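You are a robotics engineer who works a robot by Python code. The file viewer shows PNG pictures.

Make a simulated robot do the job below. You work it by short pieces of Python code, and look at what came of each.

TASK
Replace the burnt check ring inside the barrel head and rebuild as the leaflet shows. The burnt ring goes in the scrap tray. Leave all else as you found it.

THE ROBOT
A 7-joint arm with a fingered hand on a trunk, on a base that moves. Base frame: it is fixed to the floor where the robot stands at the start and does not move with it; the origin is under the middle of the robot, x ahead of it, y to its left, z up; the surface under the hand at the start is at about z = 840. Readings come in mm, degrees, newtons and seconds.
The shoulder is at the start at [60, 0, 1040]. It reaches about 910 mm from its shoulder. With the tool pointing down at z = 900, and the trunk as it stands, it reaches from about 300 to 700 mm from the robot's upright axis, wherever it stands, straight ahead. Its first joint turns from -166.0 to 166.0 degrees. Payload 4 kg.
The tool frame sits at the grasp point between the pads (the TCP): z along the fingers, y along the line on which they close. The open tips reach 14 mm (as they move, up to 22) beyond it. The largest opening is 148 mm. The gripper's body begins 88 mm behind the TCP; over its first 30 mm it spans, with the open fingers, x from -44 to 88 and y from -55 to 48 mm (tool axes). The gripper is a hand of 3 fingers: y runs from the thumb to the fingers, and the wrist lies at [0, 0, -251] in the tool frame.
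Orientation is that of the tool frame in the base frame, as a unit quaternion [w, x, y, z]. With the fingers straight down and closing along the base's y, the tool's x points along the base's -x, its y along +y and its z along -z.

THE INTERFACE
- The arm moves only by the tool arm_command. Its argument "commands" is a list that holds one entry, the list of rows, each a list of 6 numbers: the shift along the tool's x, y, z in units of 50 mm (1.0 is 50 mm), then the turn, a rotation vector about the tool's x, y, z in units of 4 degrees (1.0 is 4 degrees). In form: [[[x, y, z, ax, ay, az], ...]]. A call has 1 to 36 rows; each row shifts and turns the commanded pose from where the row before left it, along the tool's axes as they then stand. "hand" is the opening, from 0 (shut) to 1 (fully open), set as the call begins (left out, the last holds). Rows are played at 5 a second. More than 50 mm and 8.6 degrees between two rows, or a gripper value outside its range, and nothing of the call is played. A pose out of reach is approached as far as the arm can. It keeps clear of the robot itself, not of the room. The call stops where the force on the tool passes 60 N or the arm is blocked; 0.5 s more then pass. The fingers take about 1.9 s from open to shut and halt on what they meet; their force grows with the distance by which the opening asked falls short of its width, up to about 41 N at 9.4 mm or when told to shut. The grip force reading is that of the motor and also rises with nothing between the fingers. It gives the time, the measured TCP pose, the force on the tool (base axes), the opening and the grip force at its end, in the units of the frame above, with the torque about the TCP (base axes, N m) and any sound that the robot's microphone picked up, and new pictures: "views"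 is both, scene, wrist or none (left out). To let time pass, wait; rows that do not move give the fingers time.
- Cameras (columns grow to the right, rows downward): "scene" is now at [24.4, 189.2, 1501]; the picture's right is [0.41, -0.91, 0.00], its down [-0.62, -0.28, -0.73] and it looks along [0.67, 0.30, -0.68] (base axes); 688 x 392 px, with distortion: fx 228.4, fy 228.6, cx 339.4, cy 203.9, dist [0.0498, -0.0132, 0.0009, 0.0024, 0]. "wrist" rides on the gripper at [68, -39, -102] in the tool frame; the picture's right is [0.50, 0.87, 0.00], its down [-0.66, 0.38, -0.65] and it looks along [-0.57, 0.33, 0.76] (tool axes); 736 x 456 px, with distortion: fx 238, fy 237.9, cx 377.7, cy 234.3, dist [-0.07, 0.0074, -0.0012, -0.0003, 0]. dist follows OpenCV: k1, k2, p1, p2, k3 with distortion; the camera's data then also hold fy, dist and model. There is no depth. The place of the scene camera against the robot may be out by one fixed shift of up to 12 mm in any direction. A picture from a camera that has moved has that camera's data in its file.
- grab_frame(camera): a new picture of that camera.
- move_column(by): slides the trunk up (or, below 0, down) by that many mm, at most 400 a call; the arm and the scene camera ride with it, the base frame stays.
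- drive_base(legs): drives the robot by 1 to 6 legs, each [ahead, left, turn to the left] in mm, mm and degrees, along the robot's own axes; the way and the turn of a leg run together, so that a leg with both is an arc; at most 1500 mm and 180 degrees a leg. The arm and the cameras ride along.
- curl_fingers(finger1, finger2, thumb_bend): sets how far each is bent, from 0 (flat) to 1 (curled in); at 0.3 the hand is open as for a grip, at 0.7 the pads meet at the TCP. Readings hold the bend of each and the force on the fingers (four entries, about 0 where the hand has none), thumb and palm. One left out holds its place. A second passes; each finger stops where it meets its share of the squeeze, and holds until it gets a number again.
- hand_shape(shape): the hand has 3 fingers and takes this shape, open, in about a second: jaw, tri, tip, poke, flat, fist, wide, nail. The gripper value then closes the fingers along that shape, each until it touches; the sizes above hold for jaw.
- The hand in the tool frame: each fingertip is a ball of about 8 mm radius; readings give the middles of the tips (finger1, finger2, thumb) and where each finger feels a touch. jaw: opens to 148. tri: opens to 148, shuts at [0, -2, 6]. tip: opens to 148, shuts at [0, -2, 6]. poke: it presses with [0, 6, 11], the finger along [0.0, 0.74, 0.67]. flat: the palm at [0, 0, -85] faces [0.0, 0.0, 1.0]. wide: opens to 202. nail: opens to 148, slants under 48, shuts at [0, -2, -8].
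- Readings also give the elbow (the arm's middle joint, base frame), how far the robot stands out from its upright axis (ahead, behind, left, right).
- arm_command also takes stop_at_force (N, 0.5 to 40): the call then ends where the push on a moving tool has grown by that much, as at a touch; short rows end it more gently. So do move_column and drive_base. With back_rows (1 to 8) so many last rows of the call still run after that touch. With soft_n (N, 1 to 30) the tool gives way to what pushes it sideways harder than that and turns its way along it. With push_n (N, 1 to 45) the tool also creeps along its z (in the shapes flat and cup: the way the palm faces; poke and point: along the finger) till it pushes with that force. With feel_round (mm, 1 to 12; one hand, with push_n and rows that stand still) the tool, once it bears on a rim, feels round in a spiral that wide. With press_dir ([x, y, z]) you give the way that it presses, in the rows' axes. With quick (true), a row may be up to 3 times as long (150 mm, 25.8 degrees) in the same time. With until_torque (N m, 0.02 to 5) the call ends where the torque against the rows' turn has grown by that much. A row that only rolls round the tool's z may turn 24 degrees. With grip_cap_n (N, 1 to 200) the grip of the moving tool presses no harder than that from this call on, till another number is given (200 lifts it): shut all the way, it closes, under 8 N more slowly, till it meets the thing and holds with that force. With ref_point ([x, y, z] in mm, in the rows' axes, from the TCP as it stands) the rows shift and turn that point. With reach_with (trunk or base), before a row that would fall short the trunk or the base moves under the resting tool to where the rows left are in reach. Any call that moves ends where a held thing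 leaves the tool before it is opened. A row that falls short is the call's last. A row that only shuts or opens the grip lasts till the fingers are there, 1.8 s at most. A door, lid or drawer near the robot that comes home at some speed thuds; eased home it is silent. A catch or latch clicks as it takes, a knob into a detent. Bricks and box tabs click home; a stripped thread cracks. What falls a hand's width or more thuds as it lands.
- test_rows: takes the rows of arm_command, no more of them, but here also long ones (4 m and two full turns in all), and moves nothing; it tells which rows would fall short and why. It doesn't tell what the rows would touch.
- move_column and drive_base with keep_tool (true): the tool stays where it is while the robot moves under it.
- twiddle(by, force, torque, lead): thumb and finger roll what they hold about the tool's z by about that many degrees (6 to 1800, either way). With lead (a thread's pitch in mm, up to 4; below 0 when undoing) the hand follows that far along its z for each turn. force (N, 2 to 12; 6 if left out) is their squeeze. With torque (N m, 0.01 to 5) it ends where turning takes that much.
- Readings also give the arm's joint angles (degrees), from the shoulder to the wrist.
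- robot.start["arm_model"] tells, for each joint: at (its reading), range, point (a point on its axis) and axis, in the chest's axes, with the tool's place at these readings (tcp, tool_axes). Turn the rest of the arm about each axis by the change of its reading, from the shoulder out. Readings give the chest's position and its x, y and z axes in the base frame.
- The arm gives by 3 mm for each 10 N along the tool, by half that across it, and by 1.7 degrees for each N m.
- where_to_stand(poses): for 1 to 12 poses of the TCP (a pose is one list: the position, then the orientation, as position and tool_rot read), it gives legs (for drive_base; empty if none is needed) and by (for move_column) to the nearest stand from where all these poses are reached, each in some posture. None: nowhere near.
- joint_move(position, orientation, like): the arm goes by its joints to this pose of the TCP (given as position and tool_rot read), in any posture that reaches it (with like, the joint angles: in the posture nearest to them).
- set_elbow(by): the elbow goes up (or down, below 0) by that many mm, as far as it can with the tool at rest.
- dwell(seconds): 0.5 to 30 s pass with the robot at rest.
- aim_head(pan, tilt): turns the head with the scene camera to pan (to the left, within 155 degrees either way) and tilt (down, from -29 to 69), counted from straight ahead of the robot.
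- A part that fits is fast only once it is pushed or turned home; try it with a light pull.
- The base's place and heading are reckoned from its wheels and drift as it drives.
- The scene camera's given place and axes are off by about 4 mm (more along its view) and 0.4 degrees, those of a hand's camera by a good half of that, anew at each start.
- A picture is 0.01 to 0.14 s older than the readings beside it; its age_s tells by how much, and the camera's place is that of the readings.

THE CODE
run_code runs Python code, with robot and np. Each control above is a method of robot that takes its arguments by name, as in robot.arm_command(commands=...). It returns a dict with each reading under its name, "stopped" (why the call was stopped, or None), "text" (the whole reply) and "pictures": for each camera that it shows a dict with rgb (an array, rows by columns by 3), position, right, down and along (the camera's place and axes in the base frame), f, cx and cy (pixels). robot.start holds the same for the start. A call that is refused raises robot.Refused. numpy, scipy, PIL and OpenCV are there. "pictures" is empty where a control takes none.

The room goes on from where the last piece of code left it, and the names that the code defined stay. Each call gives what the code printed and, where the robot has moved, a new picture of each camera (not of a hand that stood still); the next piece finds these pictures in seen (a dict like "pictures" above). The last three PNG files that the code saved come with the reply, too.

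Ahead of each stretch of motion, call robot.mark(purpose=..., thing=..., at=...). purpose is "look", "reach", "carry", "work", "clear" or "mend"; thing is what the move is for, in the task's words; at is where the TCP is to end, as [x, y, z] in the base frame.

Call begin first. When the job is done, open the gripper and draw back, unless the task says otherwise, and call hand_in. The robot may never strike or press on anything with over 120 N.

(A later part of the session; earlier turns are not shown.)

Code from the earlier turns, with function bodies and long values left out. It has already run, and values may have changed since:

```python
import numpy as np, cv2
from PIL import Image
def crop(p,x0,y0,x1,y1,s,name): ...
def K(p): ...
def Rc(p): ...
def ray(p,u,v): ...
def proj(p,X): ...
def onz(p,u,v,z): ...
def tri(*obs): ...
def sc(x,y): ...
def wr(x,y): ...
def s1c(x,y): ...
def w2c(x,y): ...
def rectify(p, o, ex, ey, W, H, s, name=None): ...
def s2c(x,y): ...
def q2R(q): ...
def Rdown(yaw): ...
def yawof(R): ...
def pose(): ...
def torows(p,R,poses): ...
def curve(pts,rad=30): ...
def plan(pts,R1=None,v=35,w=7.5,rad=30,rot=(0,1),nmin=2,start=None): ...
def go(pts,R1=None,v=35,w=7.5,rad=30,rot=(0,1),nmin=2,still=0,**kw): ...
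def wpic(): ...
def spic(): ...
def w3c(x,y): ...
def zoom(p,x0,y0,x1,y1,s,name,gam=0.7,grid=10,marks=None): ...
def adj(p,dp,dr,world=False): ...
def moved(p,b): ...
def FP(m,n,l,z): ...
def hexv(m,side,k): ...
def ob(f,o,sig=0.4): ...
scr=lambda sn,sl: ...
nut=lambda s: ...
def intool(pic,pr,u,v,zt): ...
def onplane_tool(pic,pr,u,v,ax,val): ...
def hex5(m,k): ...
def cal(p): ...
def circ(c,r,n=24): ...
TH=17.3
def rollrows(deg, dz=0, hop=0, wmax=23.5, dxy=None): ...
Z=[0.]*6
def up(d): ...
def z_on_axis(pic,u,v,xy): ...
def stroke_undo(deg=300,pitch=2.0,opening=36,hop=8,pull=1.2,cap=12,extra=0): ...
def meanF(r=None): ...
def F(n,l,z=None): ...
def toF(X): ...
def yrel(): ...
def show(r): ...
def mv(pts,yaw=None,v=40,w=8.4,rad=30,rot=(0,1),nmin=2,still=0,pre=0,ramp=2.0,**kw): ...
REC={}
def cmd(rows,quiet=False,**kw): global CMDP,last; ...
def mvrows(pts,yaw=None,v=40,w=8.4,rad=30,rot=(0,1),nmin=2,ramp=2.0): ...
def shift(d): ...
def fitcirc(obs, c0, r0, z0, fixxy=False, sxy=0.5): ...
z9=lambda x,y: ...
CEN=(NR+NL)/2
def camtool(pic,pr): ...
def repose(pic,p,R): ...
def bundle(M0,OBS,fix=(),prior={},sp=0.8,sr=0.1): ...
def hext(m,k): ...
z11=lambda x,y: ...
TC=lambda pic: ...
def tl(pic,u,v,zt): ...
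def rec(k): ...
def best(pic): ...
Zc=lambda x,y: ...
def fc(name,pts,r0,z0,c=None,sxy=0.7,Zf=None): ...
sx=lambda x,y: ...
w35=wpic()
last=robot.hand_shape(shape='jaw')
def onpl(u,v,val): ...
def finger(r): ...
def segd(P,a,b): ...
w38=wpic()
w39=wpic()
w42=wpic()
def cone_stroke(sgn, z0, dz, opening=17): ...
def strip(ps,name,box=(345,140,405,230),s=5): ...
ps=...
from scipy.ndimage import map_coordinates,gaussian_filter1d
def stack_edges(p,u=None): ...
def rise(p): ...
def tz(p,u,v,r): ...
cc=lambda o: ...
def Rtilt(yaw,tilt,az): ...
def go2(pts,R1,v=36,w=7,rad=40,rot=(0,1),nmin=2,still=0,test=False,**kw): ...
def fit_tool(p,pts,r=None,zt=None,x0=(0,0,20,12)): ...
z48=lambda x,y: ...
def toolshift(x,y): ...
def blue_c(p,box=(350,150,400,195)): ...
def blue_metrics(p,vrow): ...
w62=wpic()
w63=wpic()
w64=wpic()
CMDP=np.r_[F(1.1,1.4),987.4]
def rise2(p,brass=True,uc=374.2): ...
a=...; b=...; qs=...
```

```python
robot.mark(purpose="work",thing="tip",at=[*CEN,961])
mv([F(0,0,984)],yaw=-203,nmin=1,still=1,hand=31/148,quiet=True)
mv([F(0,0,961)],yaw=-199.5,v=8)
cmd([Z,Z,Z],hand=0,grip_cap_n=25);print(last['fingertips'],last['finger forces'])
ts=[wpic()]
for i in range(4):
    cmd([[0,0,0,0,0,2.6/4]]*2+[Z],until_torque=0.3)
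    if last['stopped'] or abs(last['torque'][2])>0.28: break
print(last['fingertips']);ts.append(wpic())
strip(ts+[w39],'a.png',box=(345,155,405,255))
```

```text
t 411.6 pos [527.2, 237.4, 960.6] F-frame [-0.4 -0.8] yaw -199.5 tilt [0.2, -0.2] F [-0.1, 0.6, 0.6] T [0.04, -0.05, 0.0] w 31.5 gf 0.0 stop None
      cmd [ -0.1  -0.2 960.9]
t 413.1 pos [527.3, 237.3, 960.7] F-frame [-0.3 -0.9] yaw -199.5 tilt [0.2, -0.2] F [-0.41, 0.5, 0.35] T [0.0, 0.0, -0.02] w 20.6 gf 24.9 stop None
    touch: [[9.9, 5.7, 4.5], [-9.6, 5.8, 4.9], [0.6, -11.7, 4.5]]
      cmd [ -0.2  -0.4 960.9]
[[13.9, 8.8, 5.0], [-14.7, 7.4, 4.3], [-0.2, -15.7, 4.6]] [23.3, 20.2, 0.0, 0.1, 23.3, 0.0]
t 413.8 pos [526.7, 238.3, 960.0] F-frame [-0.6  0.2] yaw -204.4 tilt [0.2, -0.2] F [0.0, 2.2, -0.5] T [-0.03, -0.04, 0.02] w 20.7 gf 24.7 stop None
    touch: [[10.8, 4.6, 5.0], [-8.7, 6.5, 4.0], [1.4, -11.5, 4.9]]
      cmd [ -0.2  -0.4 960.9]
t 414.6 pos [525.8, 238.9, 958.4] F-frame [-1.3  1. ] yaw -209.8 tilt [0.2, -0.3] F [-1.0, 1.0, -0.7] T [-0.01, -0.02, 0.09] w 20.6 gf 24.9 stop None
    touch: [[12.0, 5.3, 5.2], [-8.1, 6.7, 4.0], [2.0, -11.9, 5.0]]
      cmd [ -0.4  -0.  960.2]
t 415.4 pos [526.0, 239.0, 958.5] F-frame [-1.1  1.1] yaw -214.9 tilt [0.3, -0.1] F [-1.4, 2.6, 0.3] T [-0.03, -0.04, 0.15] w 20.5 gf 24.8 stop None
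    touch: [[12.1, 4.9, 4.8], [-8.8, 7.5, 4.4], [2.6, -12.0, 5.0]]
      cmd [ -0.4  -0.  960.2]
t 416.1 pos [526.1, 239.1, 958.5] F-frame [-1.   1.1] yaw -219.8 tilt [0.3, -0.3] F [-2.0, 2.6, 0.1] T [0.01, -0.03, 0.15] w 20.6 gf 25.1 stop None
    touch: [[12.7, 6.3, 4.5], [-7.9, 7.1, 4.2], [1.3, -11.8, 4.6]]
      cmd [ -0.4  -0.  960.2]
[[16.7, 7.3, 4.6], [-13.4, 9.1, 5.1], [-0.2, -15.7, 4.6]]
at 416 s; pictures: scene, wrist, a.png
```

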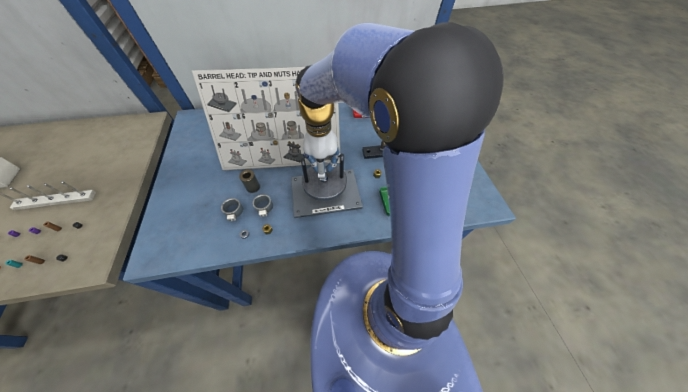

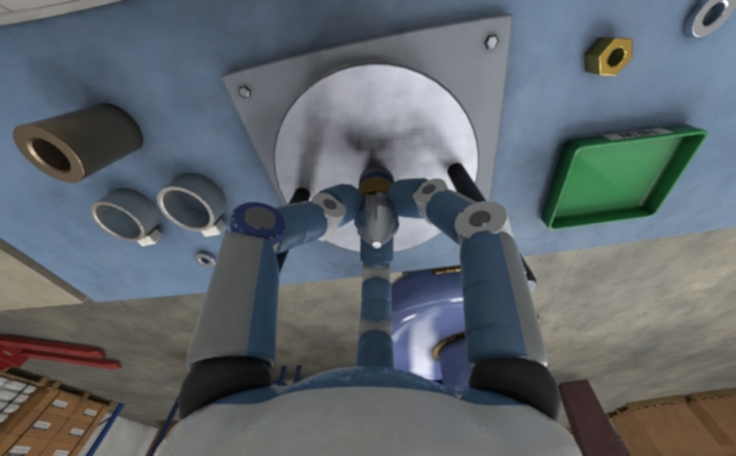

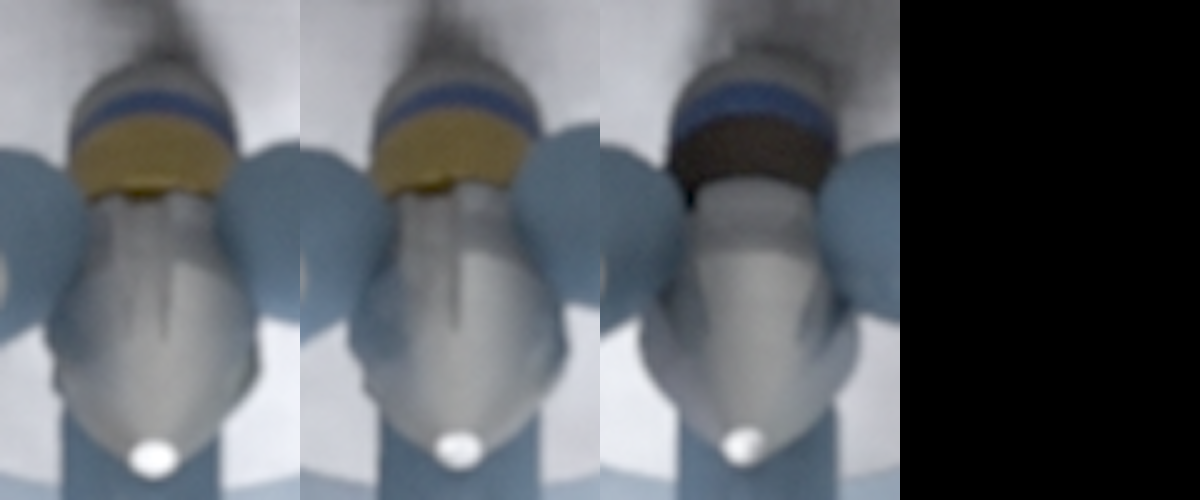

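```python
def short_tighten(lim=0.3,n=4,cap=25):
    mv([F(0,0,960.5)],yaw=-215,nmin=1,still=1,hand=29/148,quiet=True)
    mv([F(0,0,960.5)],yaw=-199.5,quiet=True)
    cmd([Z,Z,Z],hand=0,grip_cap_n=cap,quiet=True)
    ts.append(wpic())
    for i in range(n):
        cmd([[0,0,0,0,0,2.6/4]]*2+[Z],until_torque=lim)
        if last['stopped'] or abs(last['torque'][2])>lim: break
    print(last['fingertips']);ts.append(wpic())
short_tighten(0.32)
strip(ts,'a.png',box=(345,155,405,255))
```

```text
t 420.9 pos [527.6, 238.4, 959.4] F-frame [0.3 0. ] yaw -204.4 tilt [-0.4, -0.2] F [-1.5, -3.2, 0.2] T [-0.04, 0.0, 0.09] w 20.6 gf 24.6 stop None
    touch: [[10.9, 5.2, 5.2], [-10.6, 6.2, 4.9], [1.4, -12.1, 4.7]]
      cmd [  0.1  -0.1 960.2]
t 421.7 pos [526.7, 237.9, 958.9] F-frame [-0.7 -0.2] yaw -209.7 tilt [-0.3, 0.0] F [-3.2, -4.1, -0.2] T [-0.06, -0.02, 0.18] w 20.7 gf 25.1 stop None
    touch: [[12.1, 4.0, 5.2], [-9.5, 7.3, 5.2], [0.6, -11.7, 3.8]]
      cmd [  0.1  -0.1 960.2]
t 422.4 pos [526.6, 237.8, 959.0] F-frame [-0.9 -0.3] yaw -214.7 tilt [-0.3, -0.3] F [-3.6, -1.5, -0.3] T [-0.06, -0.03, 0.22] w 21.0 gf 24.5 stop None
    touch: [[11.2, 4.8, 5.0], [-9.8, 5.8, 4.5], [0.8, -12.3, 3.9]]
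      cmd [  0.1  -0.1 960.2]
t 423.9 pos [525.7, 238.2, 959.5] F-frame [-1.6  0.4] yaw -219.9 tilt [0.0, -0.0] F [-1.8, 1.9, -0.1] T [-0.05, -0.05, 0.17] w 20.5 gf 25.1 stop None
    touch: [[12.0, 5.1, 6.7], [-10.4, 3.1, 4.3], [1.1, -11.1, 2.4]]
      cmd [  0.1  -0.1 960.2]
[[15.3, 7.9, 5.7], [-13.7, 3.9, 3.9], [-0.5, -15.8, 3.6]]
at 424 s; pictures: scene, wrist, a.png
```

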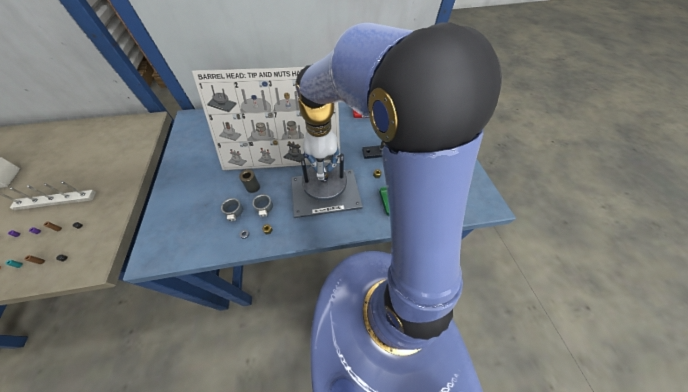

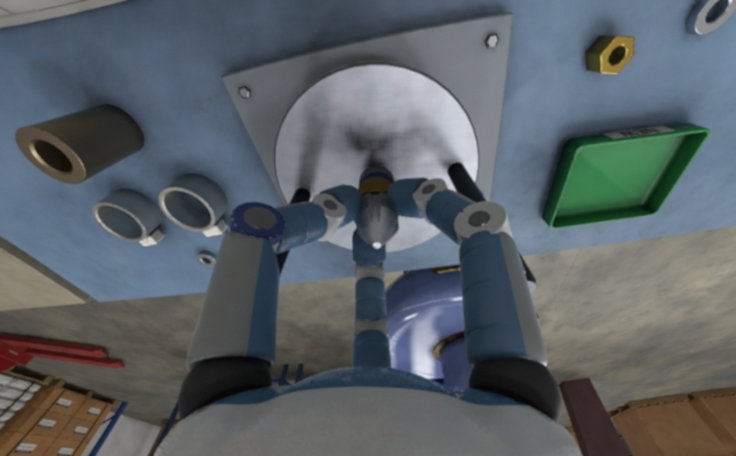

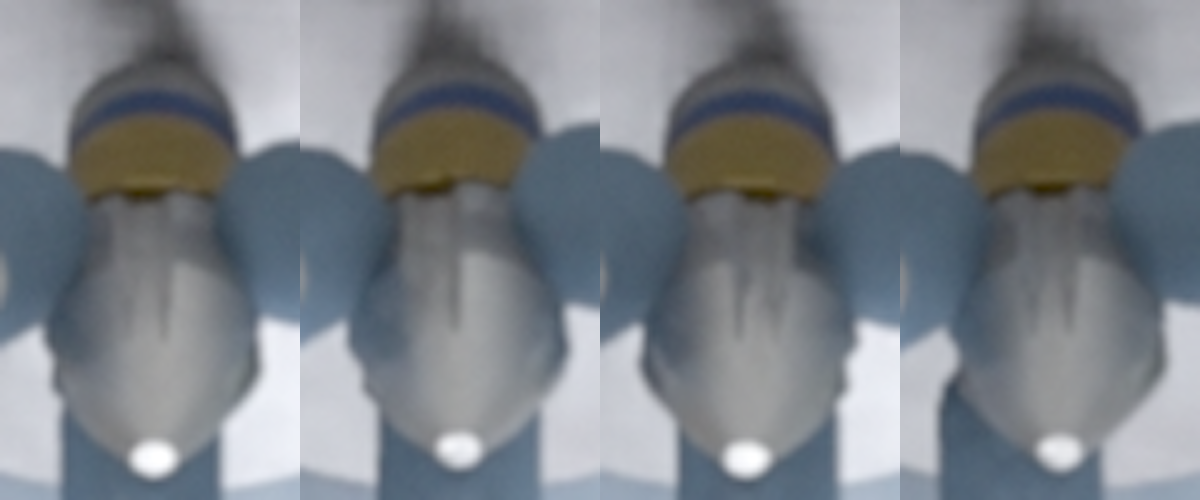

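```python
short_tighten(0.30,cap=30)
strip(ts[2:],'a.png',box=(345,155,405,255))
```

```text
t 429.6 pos [527.7, 239.2, 960.4] F-frame [0.6 0.8] yaw -204.3 tilt [-0.1, -0.2] F [2.2, 2.2, -2.5] T [-0.03, 0.0, 0.1] w 20.7 gf 29.8 stop None
    touch: [[10.8, 5.9, 4.7], [-9.9, 7.6, 5.2], [-0.7, -9.9, 4.2]]
      cmd [  0.4   0.3 960.4]
t 430.4 pos [527.5, 239.0, 960.2] F-frame [0.4 0.6] yaw -209.5 tilt [-0.1, 0.2] F [2.5, 2.2, -0.8] T [-0.02, -0.02, 0.24] w 20.7 gf 29.7 stop None
    touch: [[11.7, 5.6, 4.7], [-9.0, 6.8, 5.4], [-0.8, -11.0, 3.5]]
      cmd [  0.4   0.3 960.4]
t 431.5 pos [527.0, 237.8, 959.0] F-frame [-0.5 -0.4] yaw -214.7 tilt [-0.1, 0.0] F [-2.3, -3.1, -2.9] T [0.01, -0.03, 0.2] w 21.0 gf 29.8 stop None
    touch: [[6.9, 10.2, 4.0], [-9.4, 6.7, 4.2], [-0.3, -12.0, 3.9]]
      cmd [  0.4   0.3 960.4]
t 432.2 pos [525.9, 236.9, 958.7] F-frame [-1.8 -0.9] yaw -219.9 tilt [0.1, 0.1] F [-4.9, -2.3, -1.4] T [-0.01, -0.04, 0.29] w 21.1 gf 30.1 stop None
    touch: [[9.1, 8.2, 5.2], [-7.7, 4.4, 3.8], [0.4, -13.0, 4.8]]
      cmd [  0.4   0.3 960.4]
[[11.9, 11.4, 4.6], [-10.4, 9.5, 3.9], [0.2, -16.5, 5.4]]
at 432 s; pictures: scene, wrist, a.png
```

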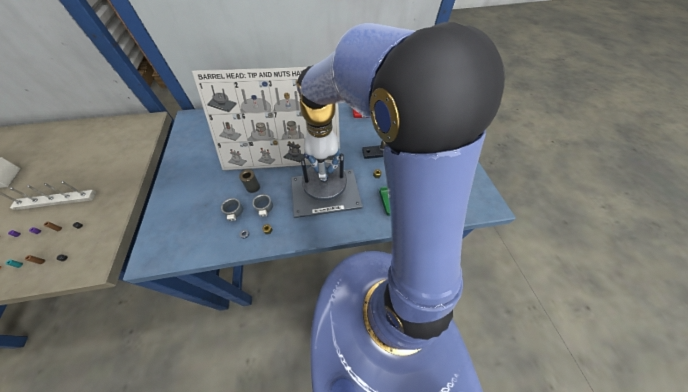

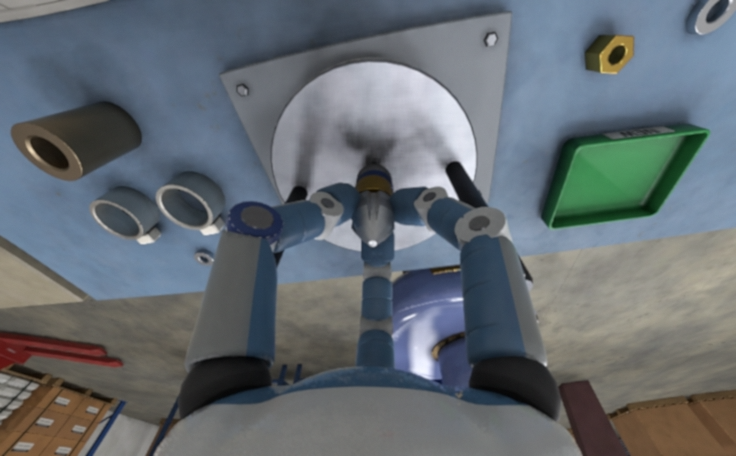

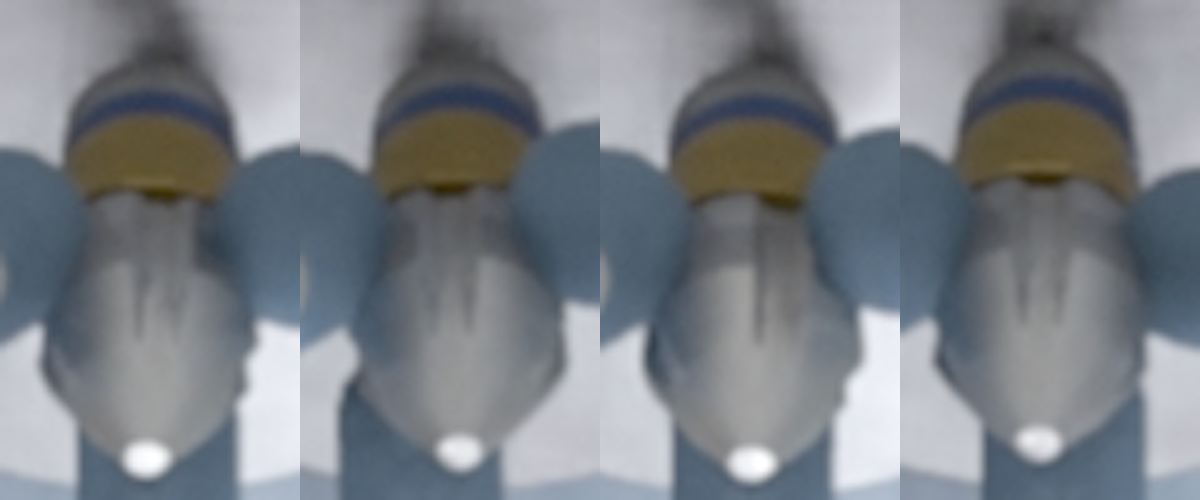

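```python
robot.mark(purpose="clear",thing="tip",at=[*CEN,1000])
mv([F(0,0,960.5)],yaw=-214,nmin=1,still=1,hand=32/148,quiet=True)
mv([F(0,0,1000)],yaw=-210,v=16)
w65=wpic();zoom(w65,330,130,420,240,9,'b.png')
robot.mark(purpose="reach",thing="barrel",at=[*F(65,245),897])
cmd([up(20),up(30)],quiet=True)
mv([F(0,0,1065),F(35,140,1065),F(63,243,1010),F(63,243,935)],yaw=-150,rad=35,v=34,hand=64/148,still=1)
w66=wpic();zc=zoom(w66,310,130,440,260,8,'a.png',marks=proj(TC(w66),circ([0,-1,CMDP[2]-906.5],23.5)))
```

```text
t 435.2 pos [526.9, 238.5, 1001.7] F-frame [-0.4  0.3] yaw -209.9 tilt [-0.1, 0.0] F [0.1, -0.5, -0.4] T [0.05, 0.03, -0.01] w 33.8 gf 0.1 stop None
      cmd [  -0.1    0.1 1000.4]
t 439.6 pos [515.7, 487.4, 933.5] F-frame [ 63.  241.3] yaw -150.0 tilt [-0.0, 0.1] F [-0.2, -0.3, -0.9] T [0.0, -0.02, -0.01] w 63.9 gf 0.1 stop None
      cmd [ 63.  242.6 934.6]
at 440 s; pictures: scene, wrist, b.png, a.png
```

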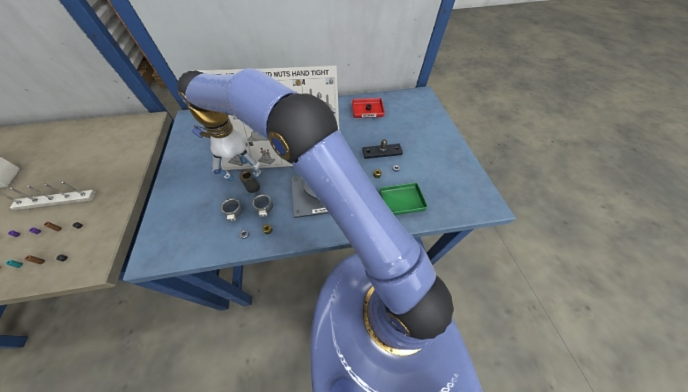

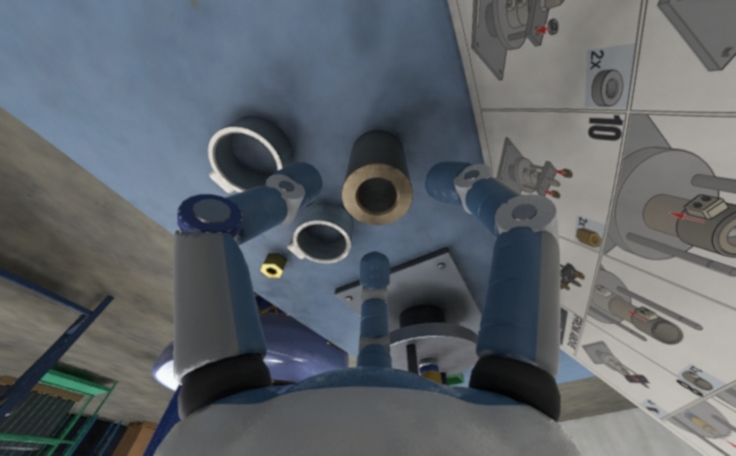

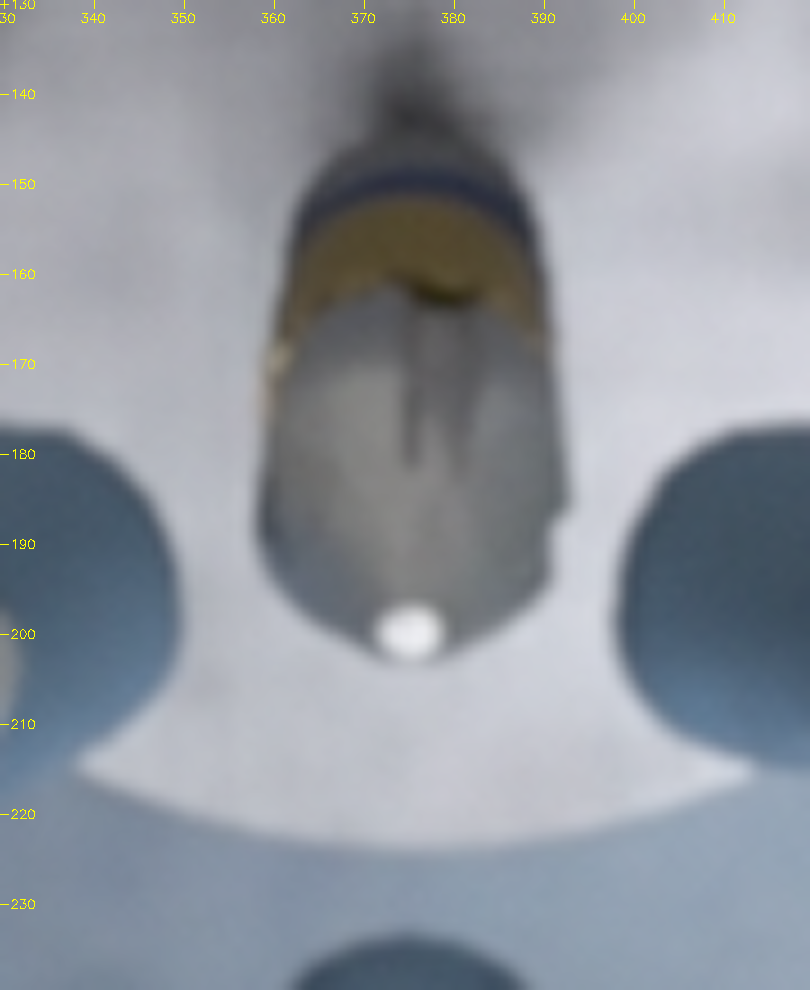

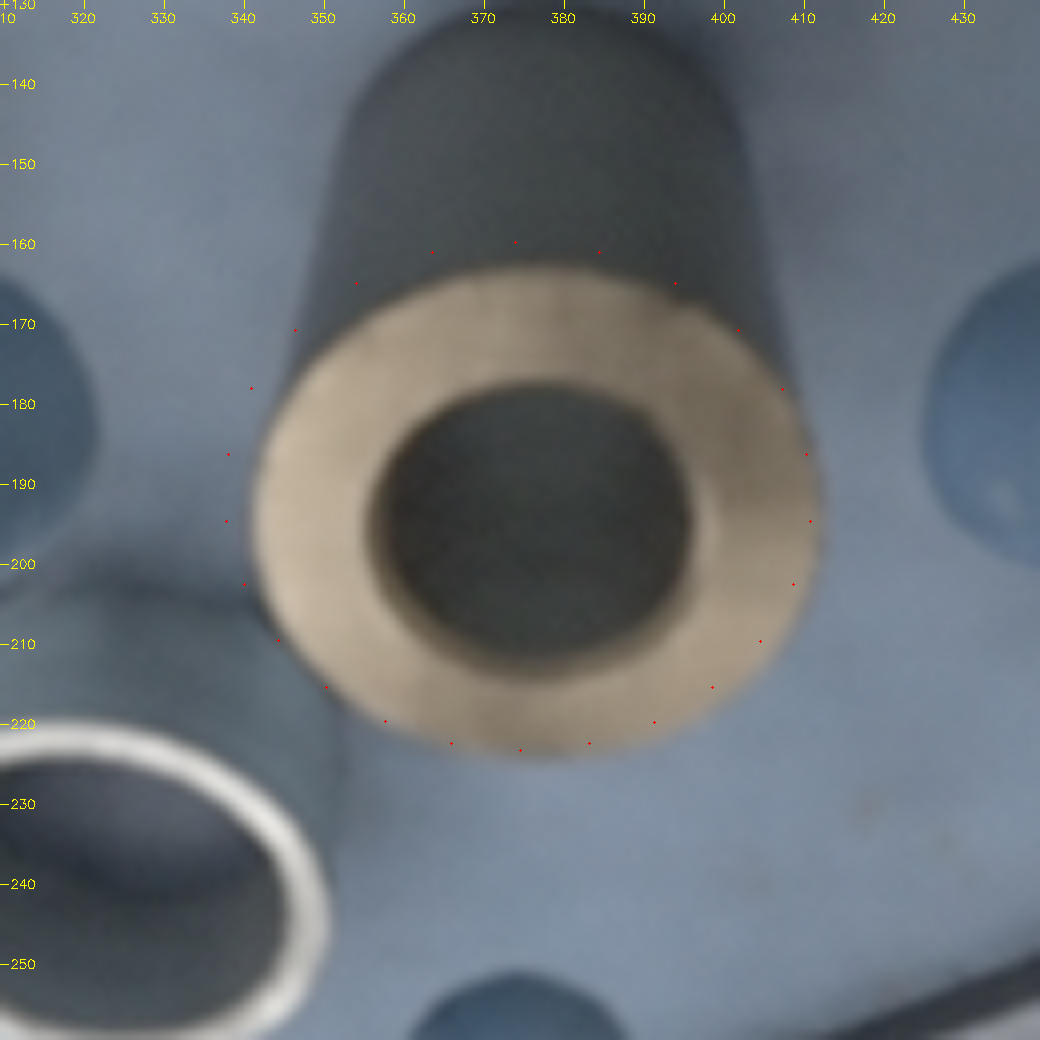

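```python
g=CMDP[:2]+toolshift(-0.4,1.4)
mv([np.r_[g,897.5]],yaw=-150,v=14,quiet=True)
cmd([Z,Z,Z],hand=0,grip_cap_n=25);tp=np.array(last['fingertips']);print(tp,last['finger forces'])
def gripc(tp=None):
    tp=np.array(last['fingertips']) if tp is None else tp
    A=np.c_[2*tp[:,:2],np.ones(3)];s=np.linalg.solve(A,(tp[:,:2]**2).sum(1));return s[:2]
print('grip centre',gripc(),'was',gripc(REC['barrel_home']['tips']))
robot.mark(purpose="carry",thing="barrel",at=[*CEN,973.5])
off=-(Rdown(TH-30)@np.r_[gripc(),0])[:2]
mv([np.r_[CMDP[:2],1030],F(35,140,1100),np.r_[CEN+off,1100],np.r_[CEN+off,1050]],yaw=-30,rad=35,v=30,ramp=3,rot=(0.08,0.85),still=1)
w67=wpic();zoom(w67,300,110,450,280,7,'a.png');zoom(w35,300,110,450,280,7,'b.png');zoom(spic(),285,115,375,205,12,'c.png')
```

```text
t 443.3 pos [515.1, 487.4, 899.0] F-frame [ 62.4 241.5] yaw -150.2 tilt [0.1, -0.2] F [-0.32, 0.36, 0.05] T [0.02, -0.02, -0.03] w 40.3 gf 25.2 stop None
    touch: [[19.1, 12.1, 4.9], [-21.1, 13.4, 5.5], [-1.3, -21.6, 4.9]]
      cmd [ 62.9 241.4 898.2]
[[ 24.5  12.9   5.1]
 [-25.1  13.3   5.5]
 [ -0.2 -25.6   4.8]] [22.0, 23.4, 0.0, 0.0, 21.7, 0.0]
grip centre [-0.4  1.7] was [-0.9 -2.8]
t 448.0 pos [526.1, 236.9, 1049.8] F-frame [-1.6 -1. ] yaw -29.8 tilt [0.3, 0.2] F [0.0, -0.2, -5.9] T [-0.01, 0.03, 0.01] w 40.4 gf 25.0 stop None
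    touch: [[18.9, 13.2, 4.9], [-21.7, 13.5, 5.8], [-0.6, -20.9, 4.8]]
      cmd [  -1.2   -1.3 1050. ]
at 448 s; pictures: scene, wrist, a.png, b.png, c.png
```

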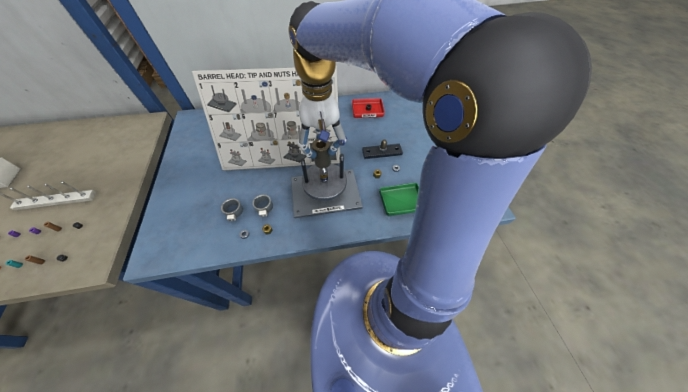

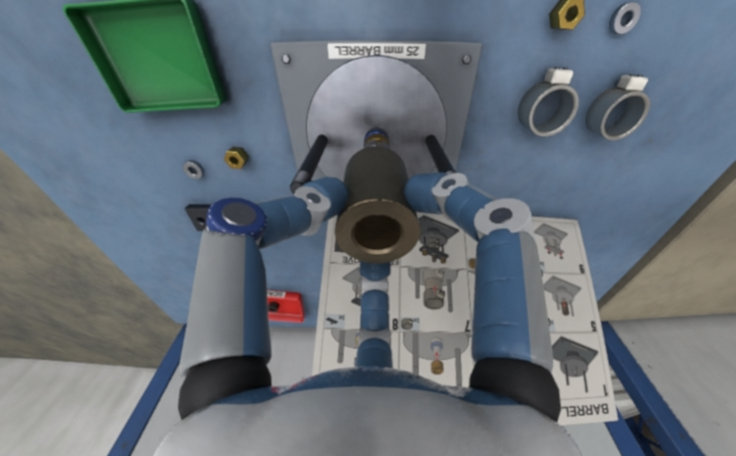

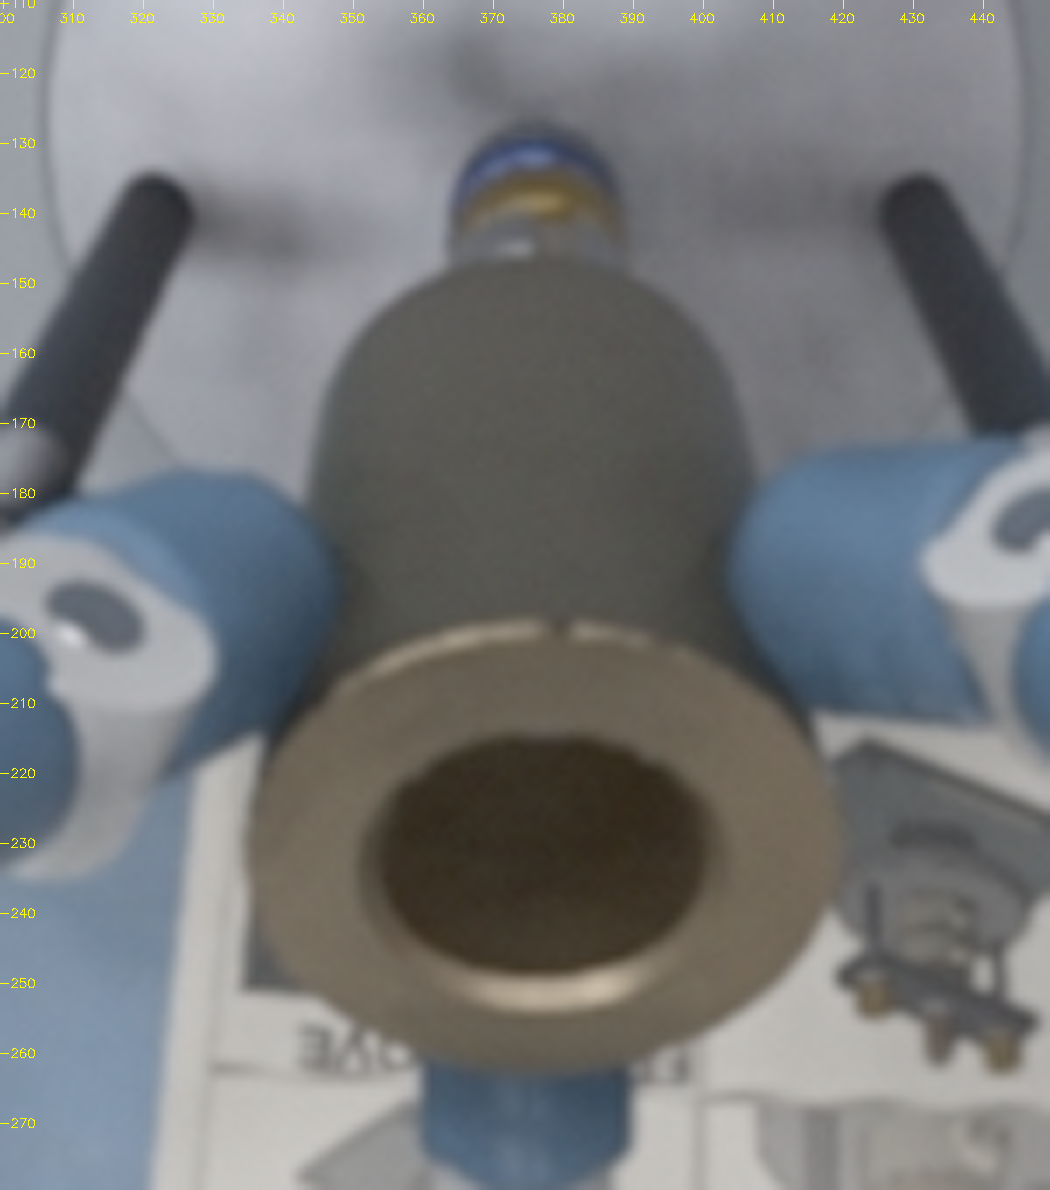

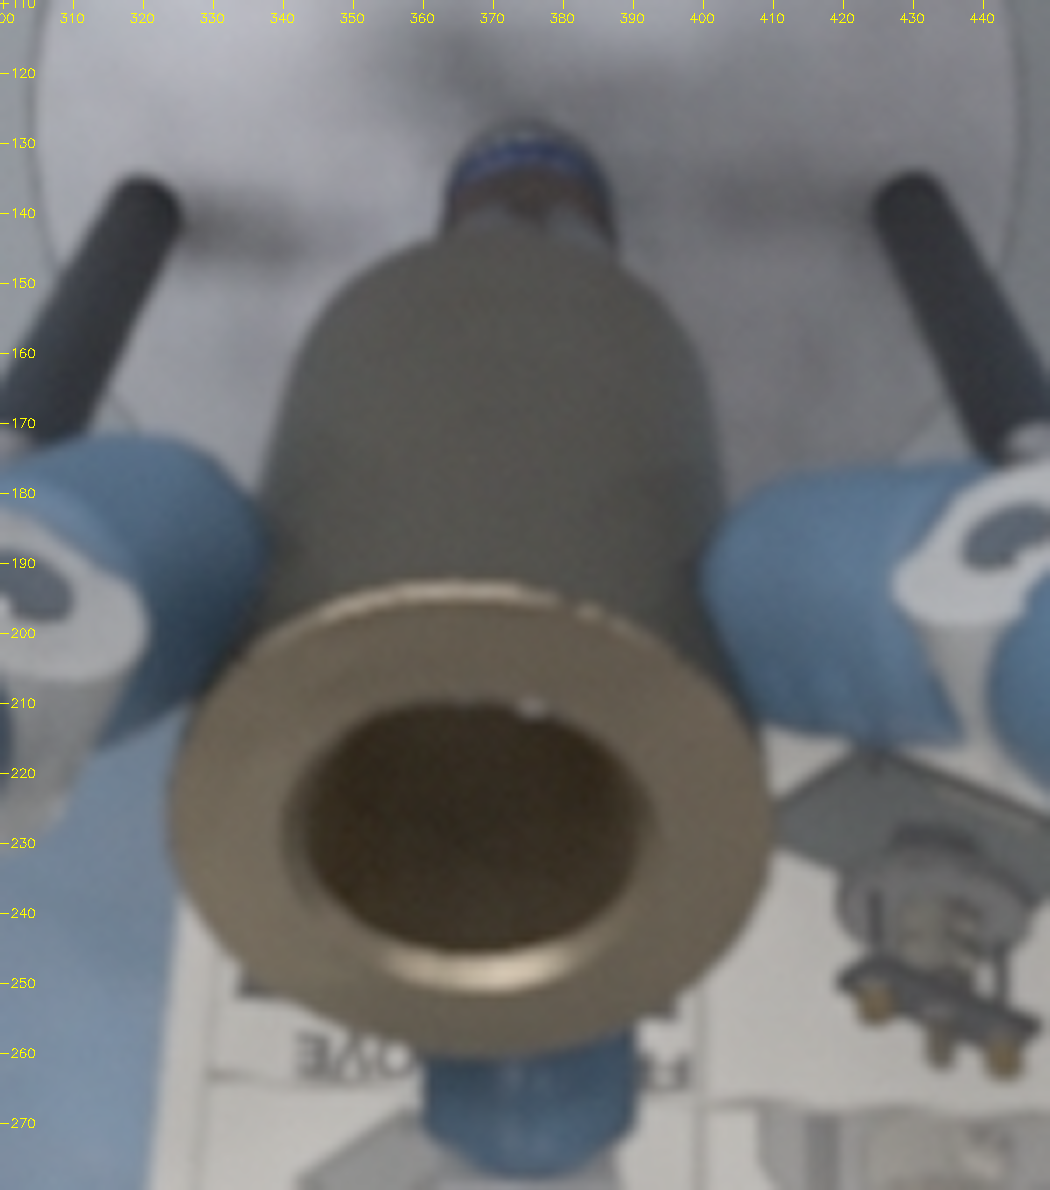

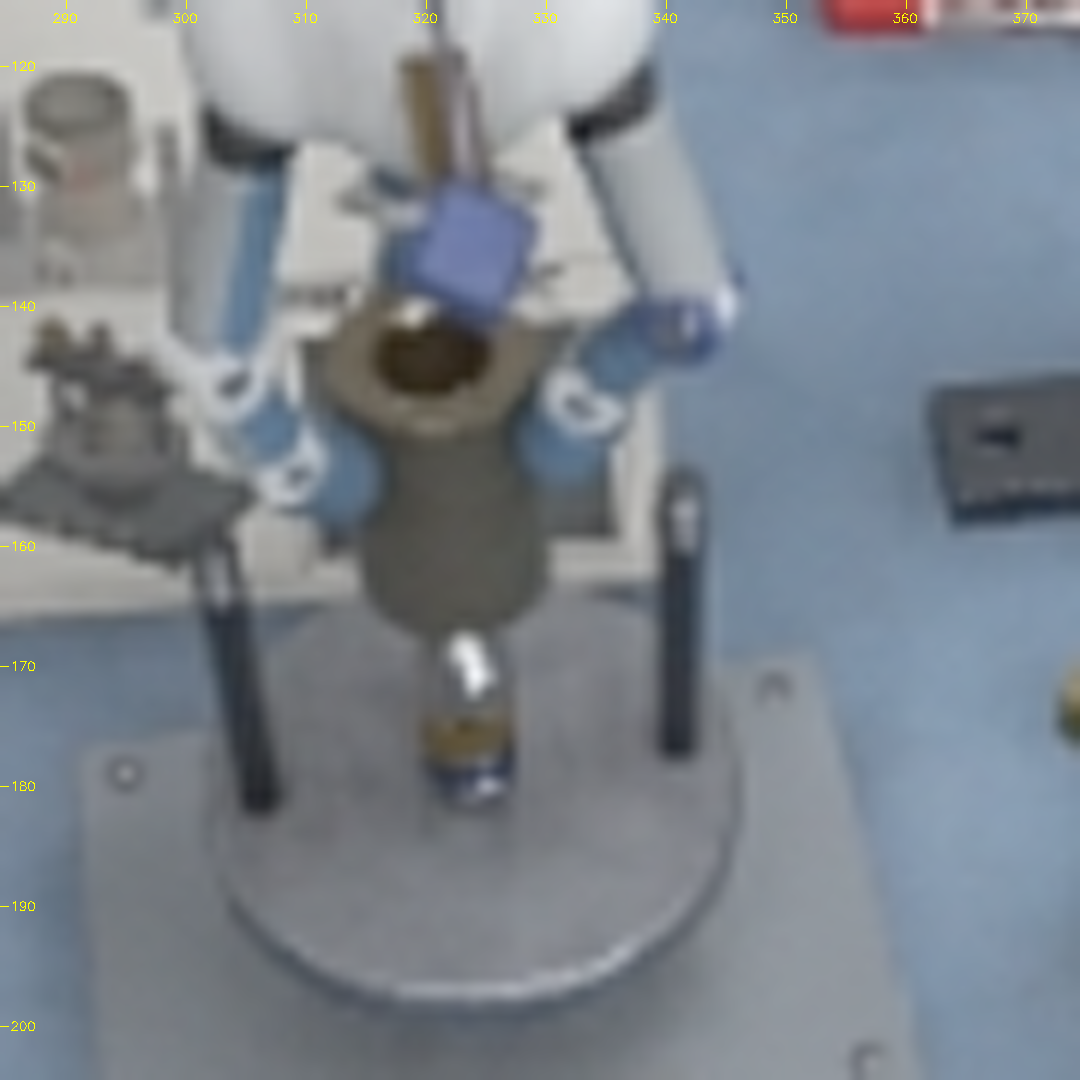

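```python
import inspect
print(CMDP, toF(CMDP))
print({k:v for k,v in last.items() if k not in ('pictures','text')})
```

```text
[ 526.6  236.7 1050. ] [  -1.2   -1.3 1050. ]
{'stopped': None, 'time_s': 448.0, 'position': [526.1, 236.9, 1049.8], 'tool_rot': [0.002, 0.109, 0.994, 0.002], 'wrist_force': [0.0, -0.2, -5.9], 'torque': [-0.01, 0.03, 0.01], 'width': 40.4, 'gripper_force': 25.0, 'shape': 'jaw', 'bend': [0.6, 0.58, 0.6], 'finger forces': [24.7, 26.7, 0.0, 0.0, 17.9, 0.0], 'fingertips': [[23.2, 14.8, 4.8], [-26.2, 15.5, 6.0], [-0.2, -25.6, 4.8]], 'touch': [[18.9, 13.2, 4.9], [-21.7, 13.5, 5.8], [-0.6, -20.9, 4.8]], 'joint angles': [7.4, 10.1, 26.7, 99.5, -4.6, 71.2, -39.2], 'elbow': [271.6, 40.3, 1369.8], "joints allow a turn about the tool's z of": [210.0, -140.0], 'trunk travel left (down, up)': [-478.0, 112.0], 'robot x, y, heading': [129.9, -15.8, 17.9], 'stands out': [521.0, 342.0, 326.0, 292.0], 'chest position': [130.4, -11.3, 1043.7], 'chest axes': [[0.9519, 0.3063, -0.0004], [-0.3063, 0.9519, -0.0002], [0.0003, 0.0003, 1.0]], 'head pan, tilt': [-10.0, 58.0]}
at 448 s; pictures: none, as the robot has not moved
```

```python
print(toF(REC['barrel_home']['p']),toF(REC['barrel_home']['cmd']),REC['barrel_home']['tips'],gripc(REC['barrel_home']['tips']),gripc())
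robot.mark(purpose='carry',thing='barrel',at=[float(x) for x in F(-1.2,-1.3,974)])
r=cmd([up(-4)]*19+[up(-1)]*2,stop_at_force=6)
print(r['text'])
```

```text
[ -0.3   1.1 972.3] [ -0.2   1.1 973.6] [[ 21.   13.1   4.7]
 [-21.6  14.7   5. ]
 [  1.1 -29.8   4.1]] [-0.9 -2.8] [-1.7  2.2]
t 452.7 pos [525.8, 235.4, 974.8] F-frame [-2.3 -2.3] yaw -29.8 tilt [0.0, 0.2] F [-0.8, -0.3, -3.8] T [-0.02, 0.0, -0.03] w 39.6 gf 24.9 stop stopped in row 21: the force on the tool changed by as much as was asked; the commanded pose now lies on the row's line, as far along as the tool got
    touch: [[20.0, 13.5, 6.1], [-21.0, 13.8, 5.8], [-1.3, -19.5, 5.3]]
    stopped in row 21: the force on the tool changed by as much as was asked; the commanded pose now lies on the row's line, as far along as the tool got
      cmd [ -0.8  -1.1 974.8]
time_s: 452.7
position: [525.8, 235.4, 974.8]
tool_rot: [0.0, 0.109, 0.994, 0.002]
wrist_force: [-0.8, -0.3, -3.8]
torque: [-0.02, 0.0, -0.03]
width: 39.6
gripper_force: 24.9
shape: jaw
bend: [0.6, 0.58, 0.6]
finger forces: [24.7, 26.1, 0.1, 0.1, 15.8, 0.0]
fingertips: [[22.1, 13.4, 5.5], [-26.2, 15.5, 6.0], [-0.2, -25.6, 4.8]]
touch: [[20.0, 13.5, 6.1], [-21.0, 13.8, 5.8], [-1.3, -19.5, 5.3]]
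joint angles: [6.3, 14.5, 25.8, 108.0, -7.1, 58.9, -37.2]
elbow: [297.5, 47.0, 1361.4]
joints allow a turn about the tool's z of: [220.0, -180.0]
trunk travel left (down, up): [-478.0, 112.0]
robot x, y, heading: [129.9, -15.8, 17.9]
stands out: [521.0, 342.0, 326.0, 292.0]
chest position: [130.2, -11.4, 1043.6]
chest axes: [[0.952, 0.3062, -0.0001], [-0.3062, 0.952, -0.0001], [0.0001, 0.0002, 1.0]]
head pan, tilt: [-10.0, 58.0]
stopped in row 21: the force on the tool changed by as much as was asked; the commanded pose now lies on the row's line, as far along as the tool got
at 453 s; pictures: scene, wrist
```

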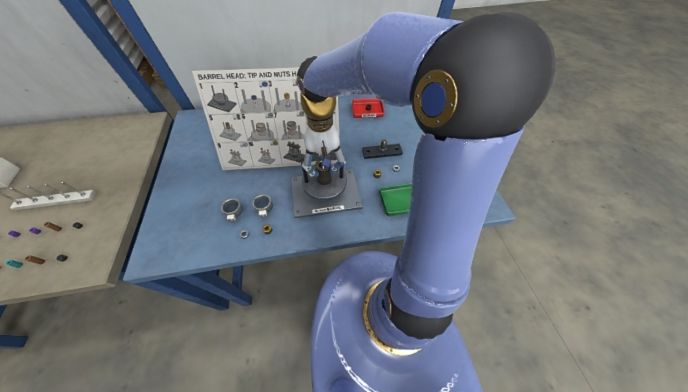

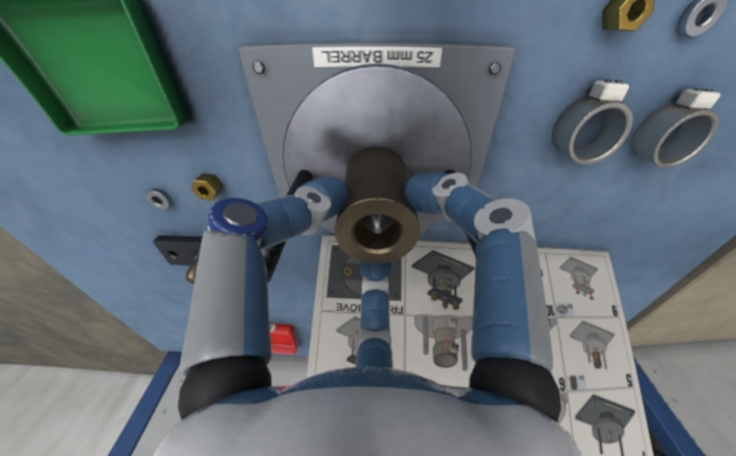

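```python
p=wpic();q=REC['barrel_home']['pic']
zoom(p,300,110,460,280,5,'a.png');zoom(q,300,110,460,280,5,'b.png')
Image.fromarray(np.hstack([np.array(Image.open('a.png')),np.array(Image.open('b.png'))])).save('c.png')
import os;os.remove('a.png');os.remove('b.png')
```

```text
at 453 s; pictures: c.png
```

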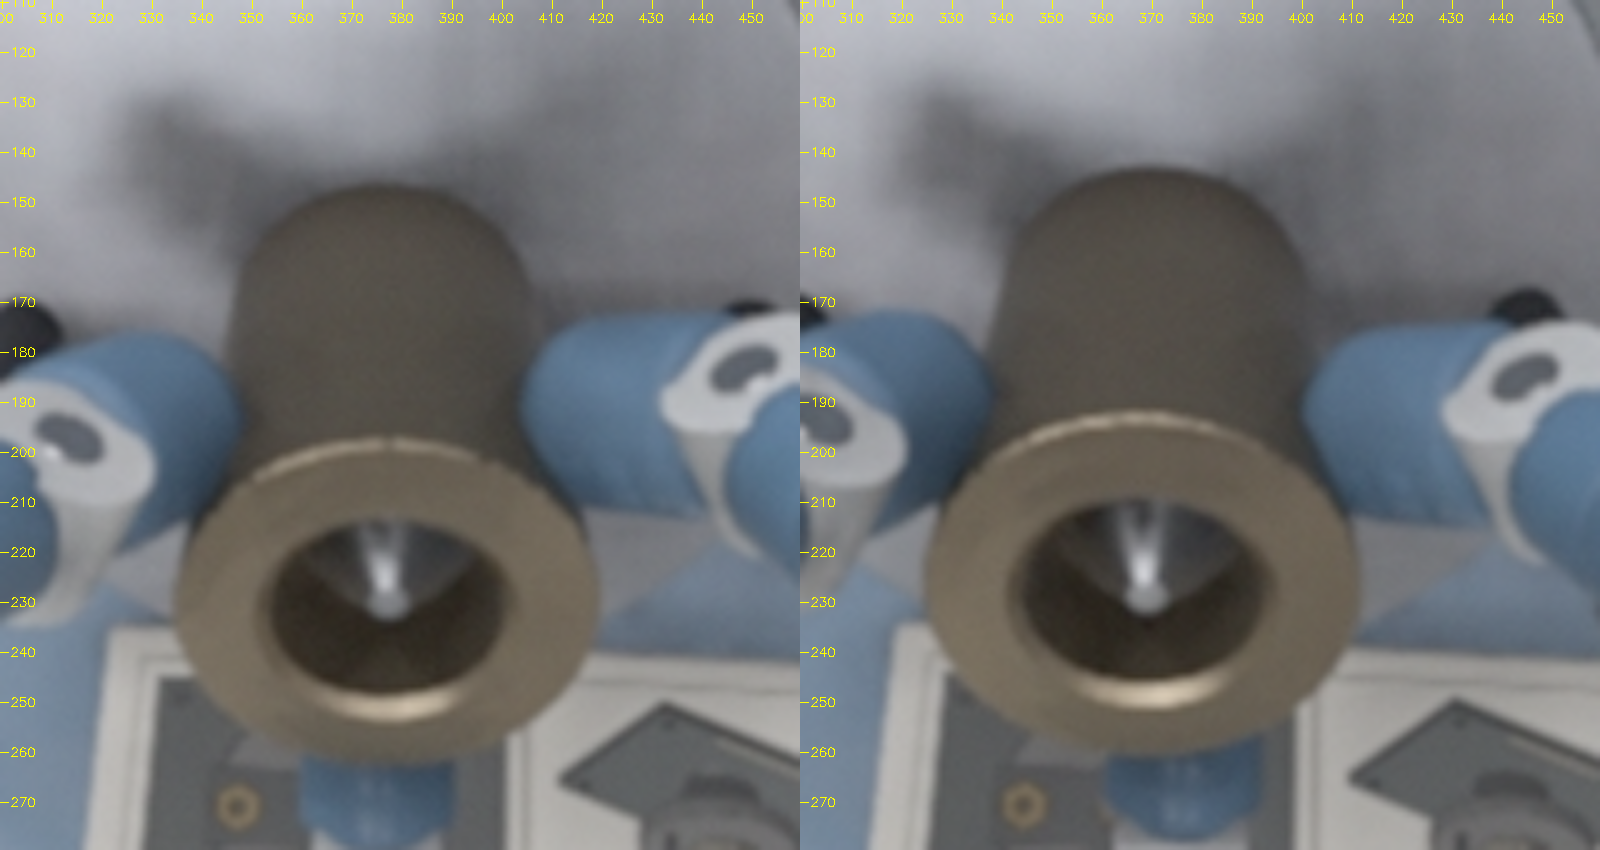

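```python
print(toF(REC['band1_park']['p']),toF(REC['band1_park']['cmd']),gripc(REC['band1_park']['tips']),REC['band1_park']['yaw'])
print(toF(REC['band1_home']['p']),toF(REC['band1_home']['cmd']),gripc(REC['band1_home']['tips']),REC['band1_home']['yaw'])
robot.mark(purpose='clear',thing='barrel',at=[float(x) for x in F(-1,-1,1040)])
r=cmd([up(-0.5),Z,Z],hand=72/148)
rec('barrel_set')
robot.mark(purpose='reach',thing='lower heater band',at=[float(x) for x in F(-20.2,200.4,862)])
r=mv([F(-1,-1,1045),F(-10,120,1045),F(-20.2,200.4,970),F(-20.2,200.4,900)],yaw=-30,v=36,rad=25,still=1)
```

```text
[-20.5 200.5 862.1] [-20.2 200.4 862.1] [-0.6  1.8] -30.04409172245822
[ -0.4  -1.2 937.9] [ -0.2  -0.2 938. ] [-0.1  1.2] -30.043459252021883
t 454.5 pos [527.8, 234.7, 974.4] F-frame [-0.6 -3.6] yaw -29.8 tilt [0.1, 0.2] F [0.13, -0.23, -0.11] T [-0.02, 0.0, 0.0] w 71.5 gf 0.1 stop None
      cmd [ -0.8  -1.7 974.4]
t 457.3 pos [447.2, 423.3, 898.6] F-frame [-21.5 200.5] yaw -29.8 tilt [-0.2, -0.3] F [0.7, -0.8, -0.2] T [-0.01, 0.01, 0.01] w 71.6 gf 0.1 stop None
      cmd [-20.5 200.4 899.6]
at 457 s; pictures: scene, wrist
```

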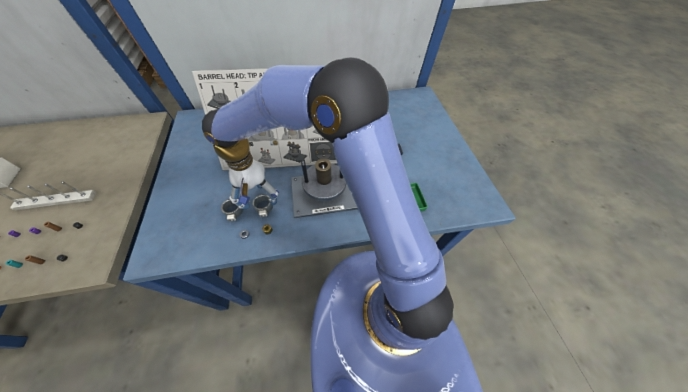

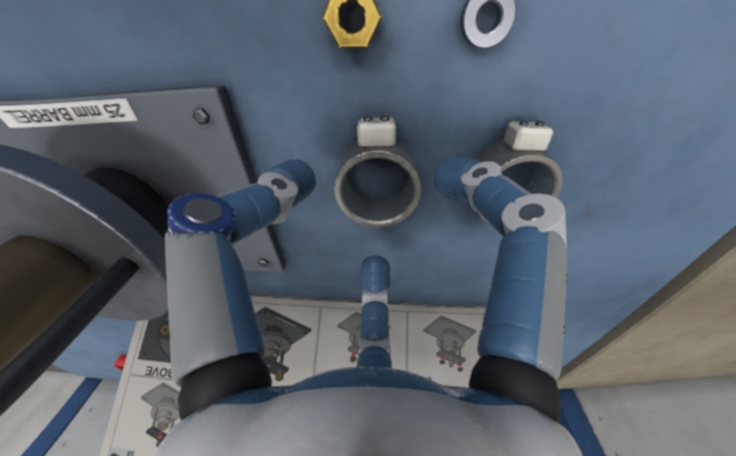

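```python
p=wpic()
m=zoom(p,320,105,440,235,7,'a.png')
```

```text
at 457 s; pictures: a.png
```

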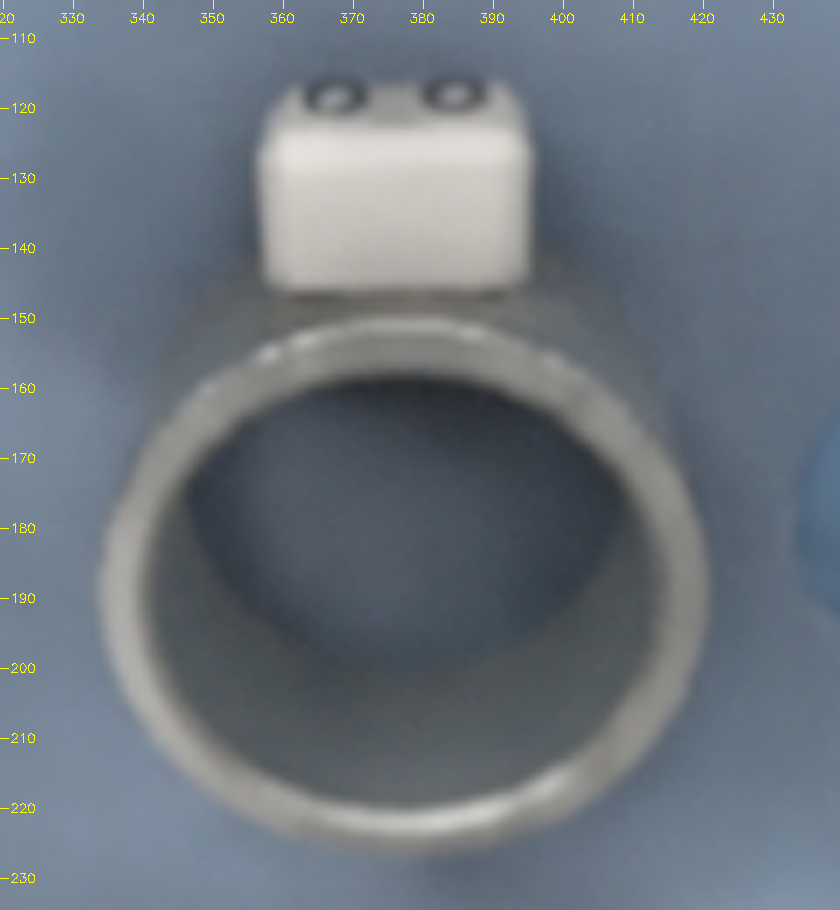

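```python
pts=[m(x,y)[1:] for x,y in [(99,590),(708,590),(403,853),(403,315),(160,420),(645,420),(170,755),(640,755)]]
print(fit_tool(p,pts,zt=28.5),fit_tool(p,pts,r=28.25))
pts=[m(x,y)[1:] for x,y in [(141,590),(668,590),(403,808),(403,376)]]
print(fit_tool(p,pts,zt=28.5))
```

```text
(array([ 2.2, -0.1, 28.5, 27.9]), 0.12) (array([ 1.4,  0.4, 30.1, 28.2]), 0.12)
(array([ 2.5, -0.2, 28.5, 23.3]), 0.73)
at 457 s; pictures: none, as the robot has not moved
```

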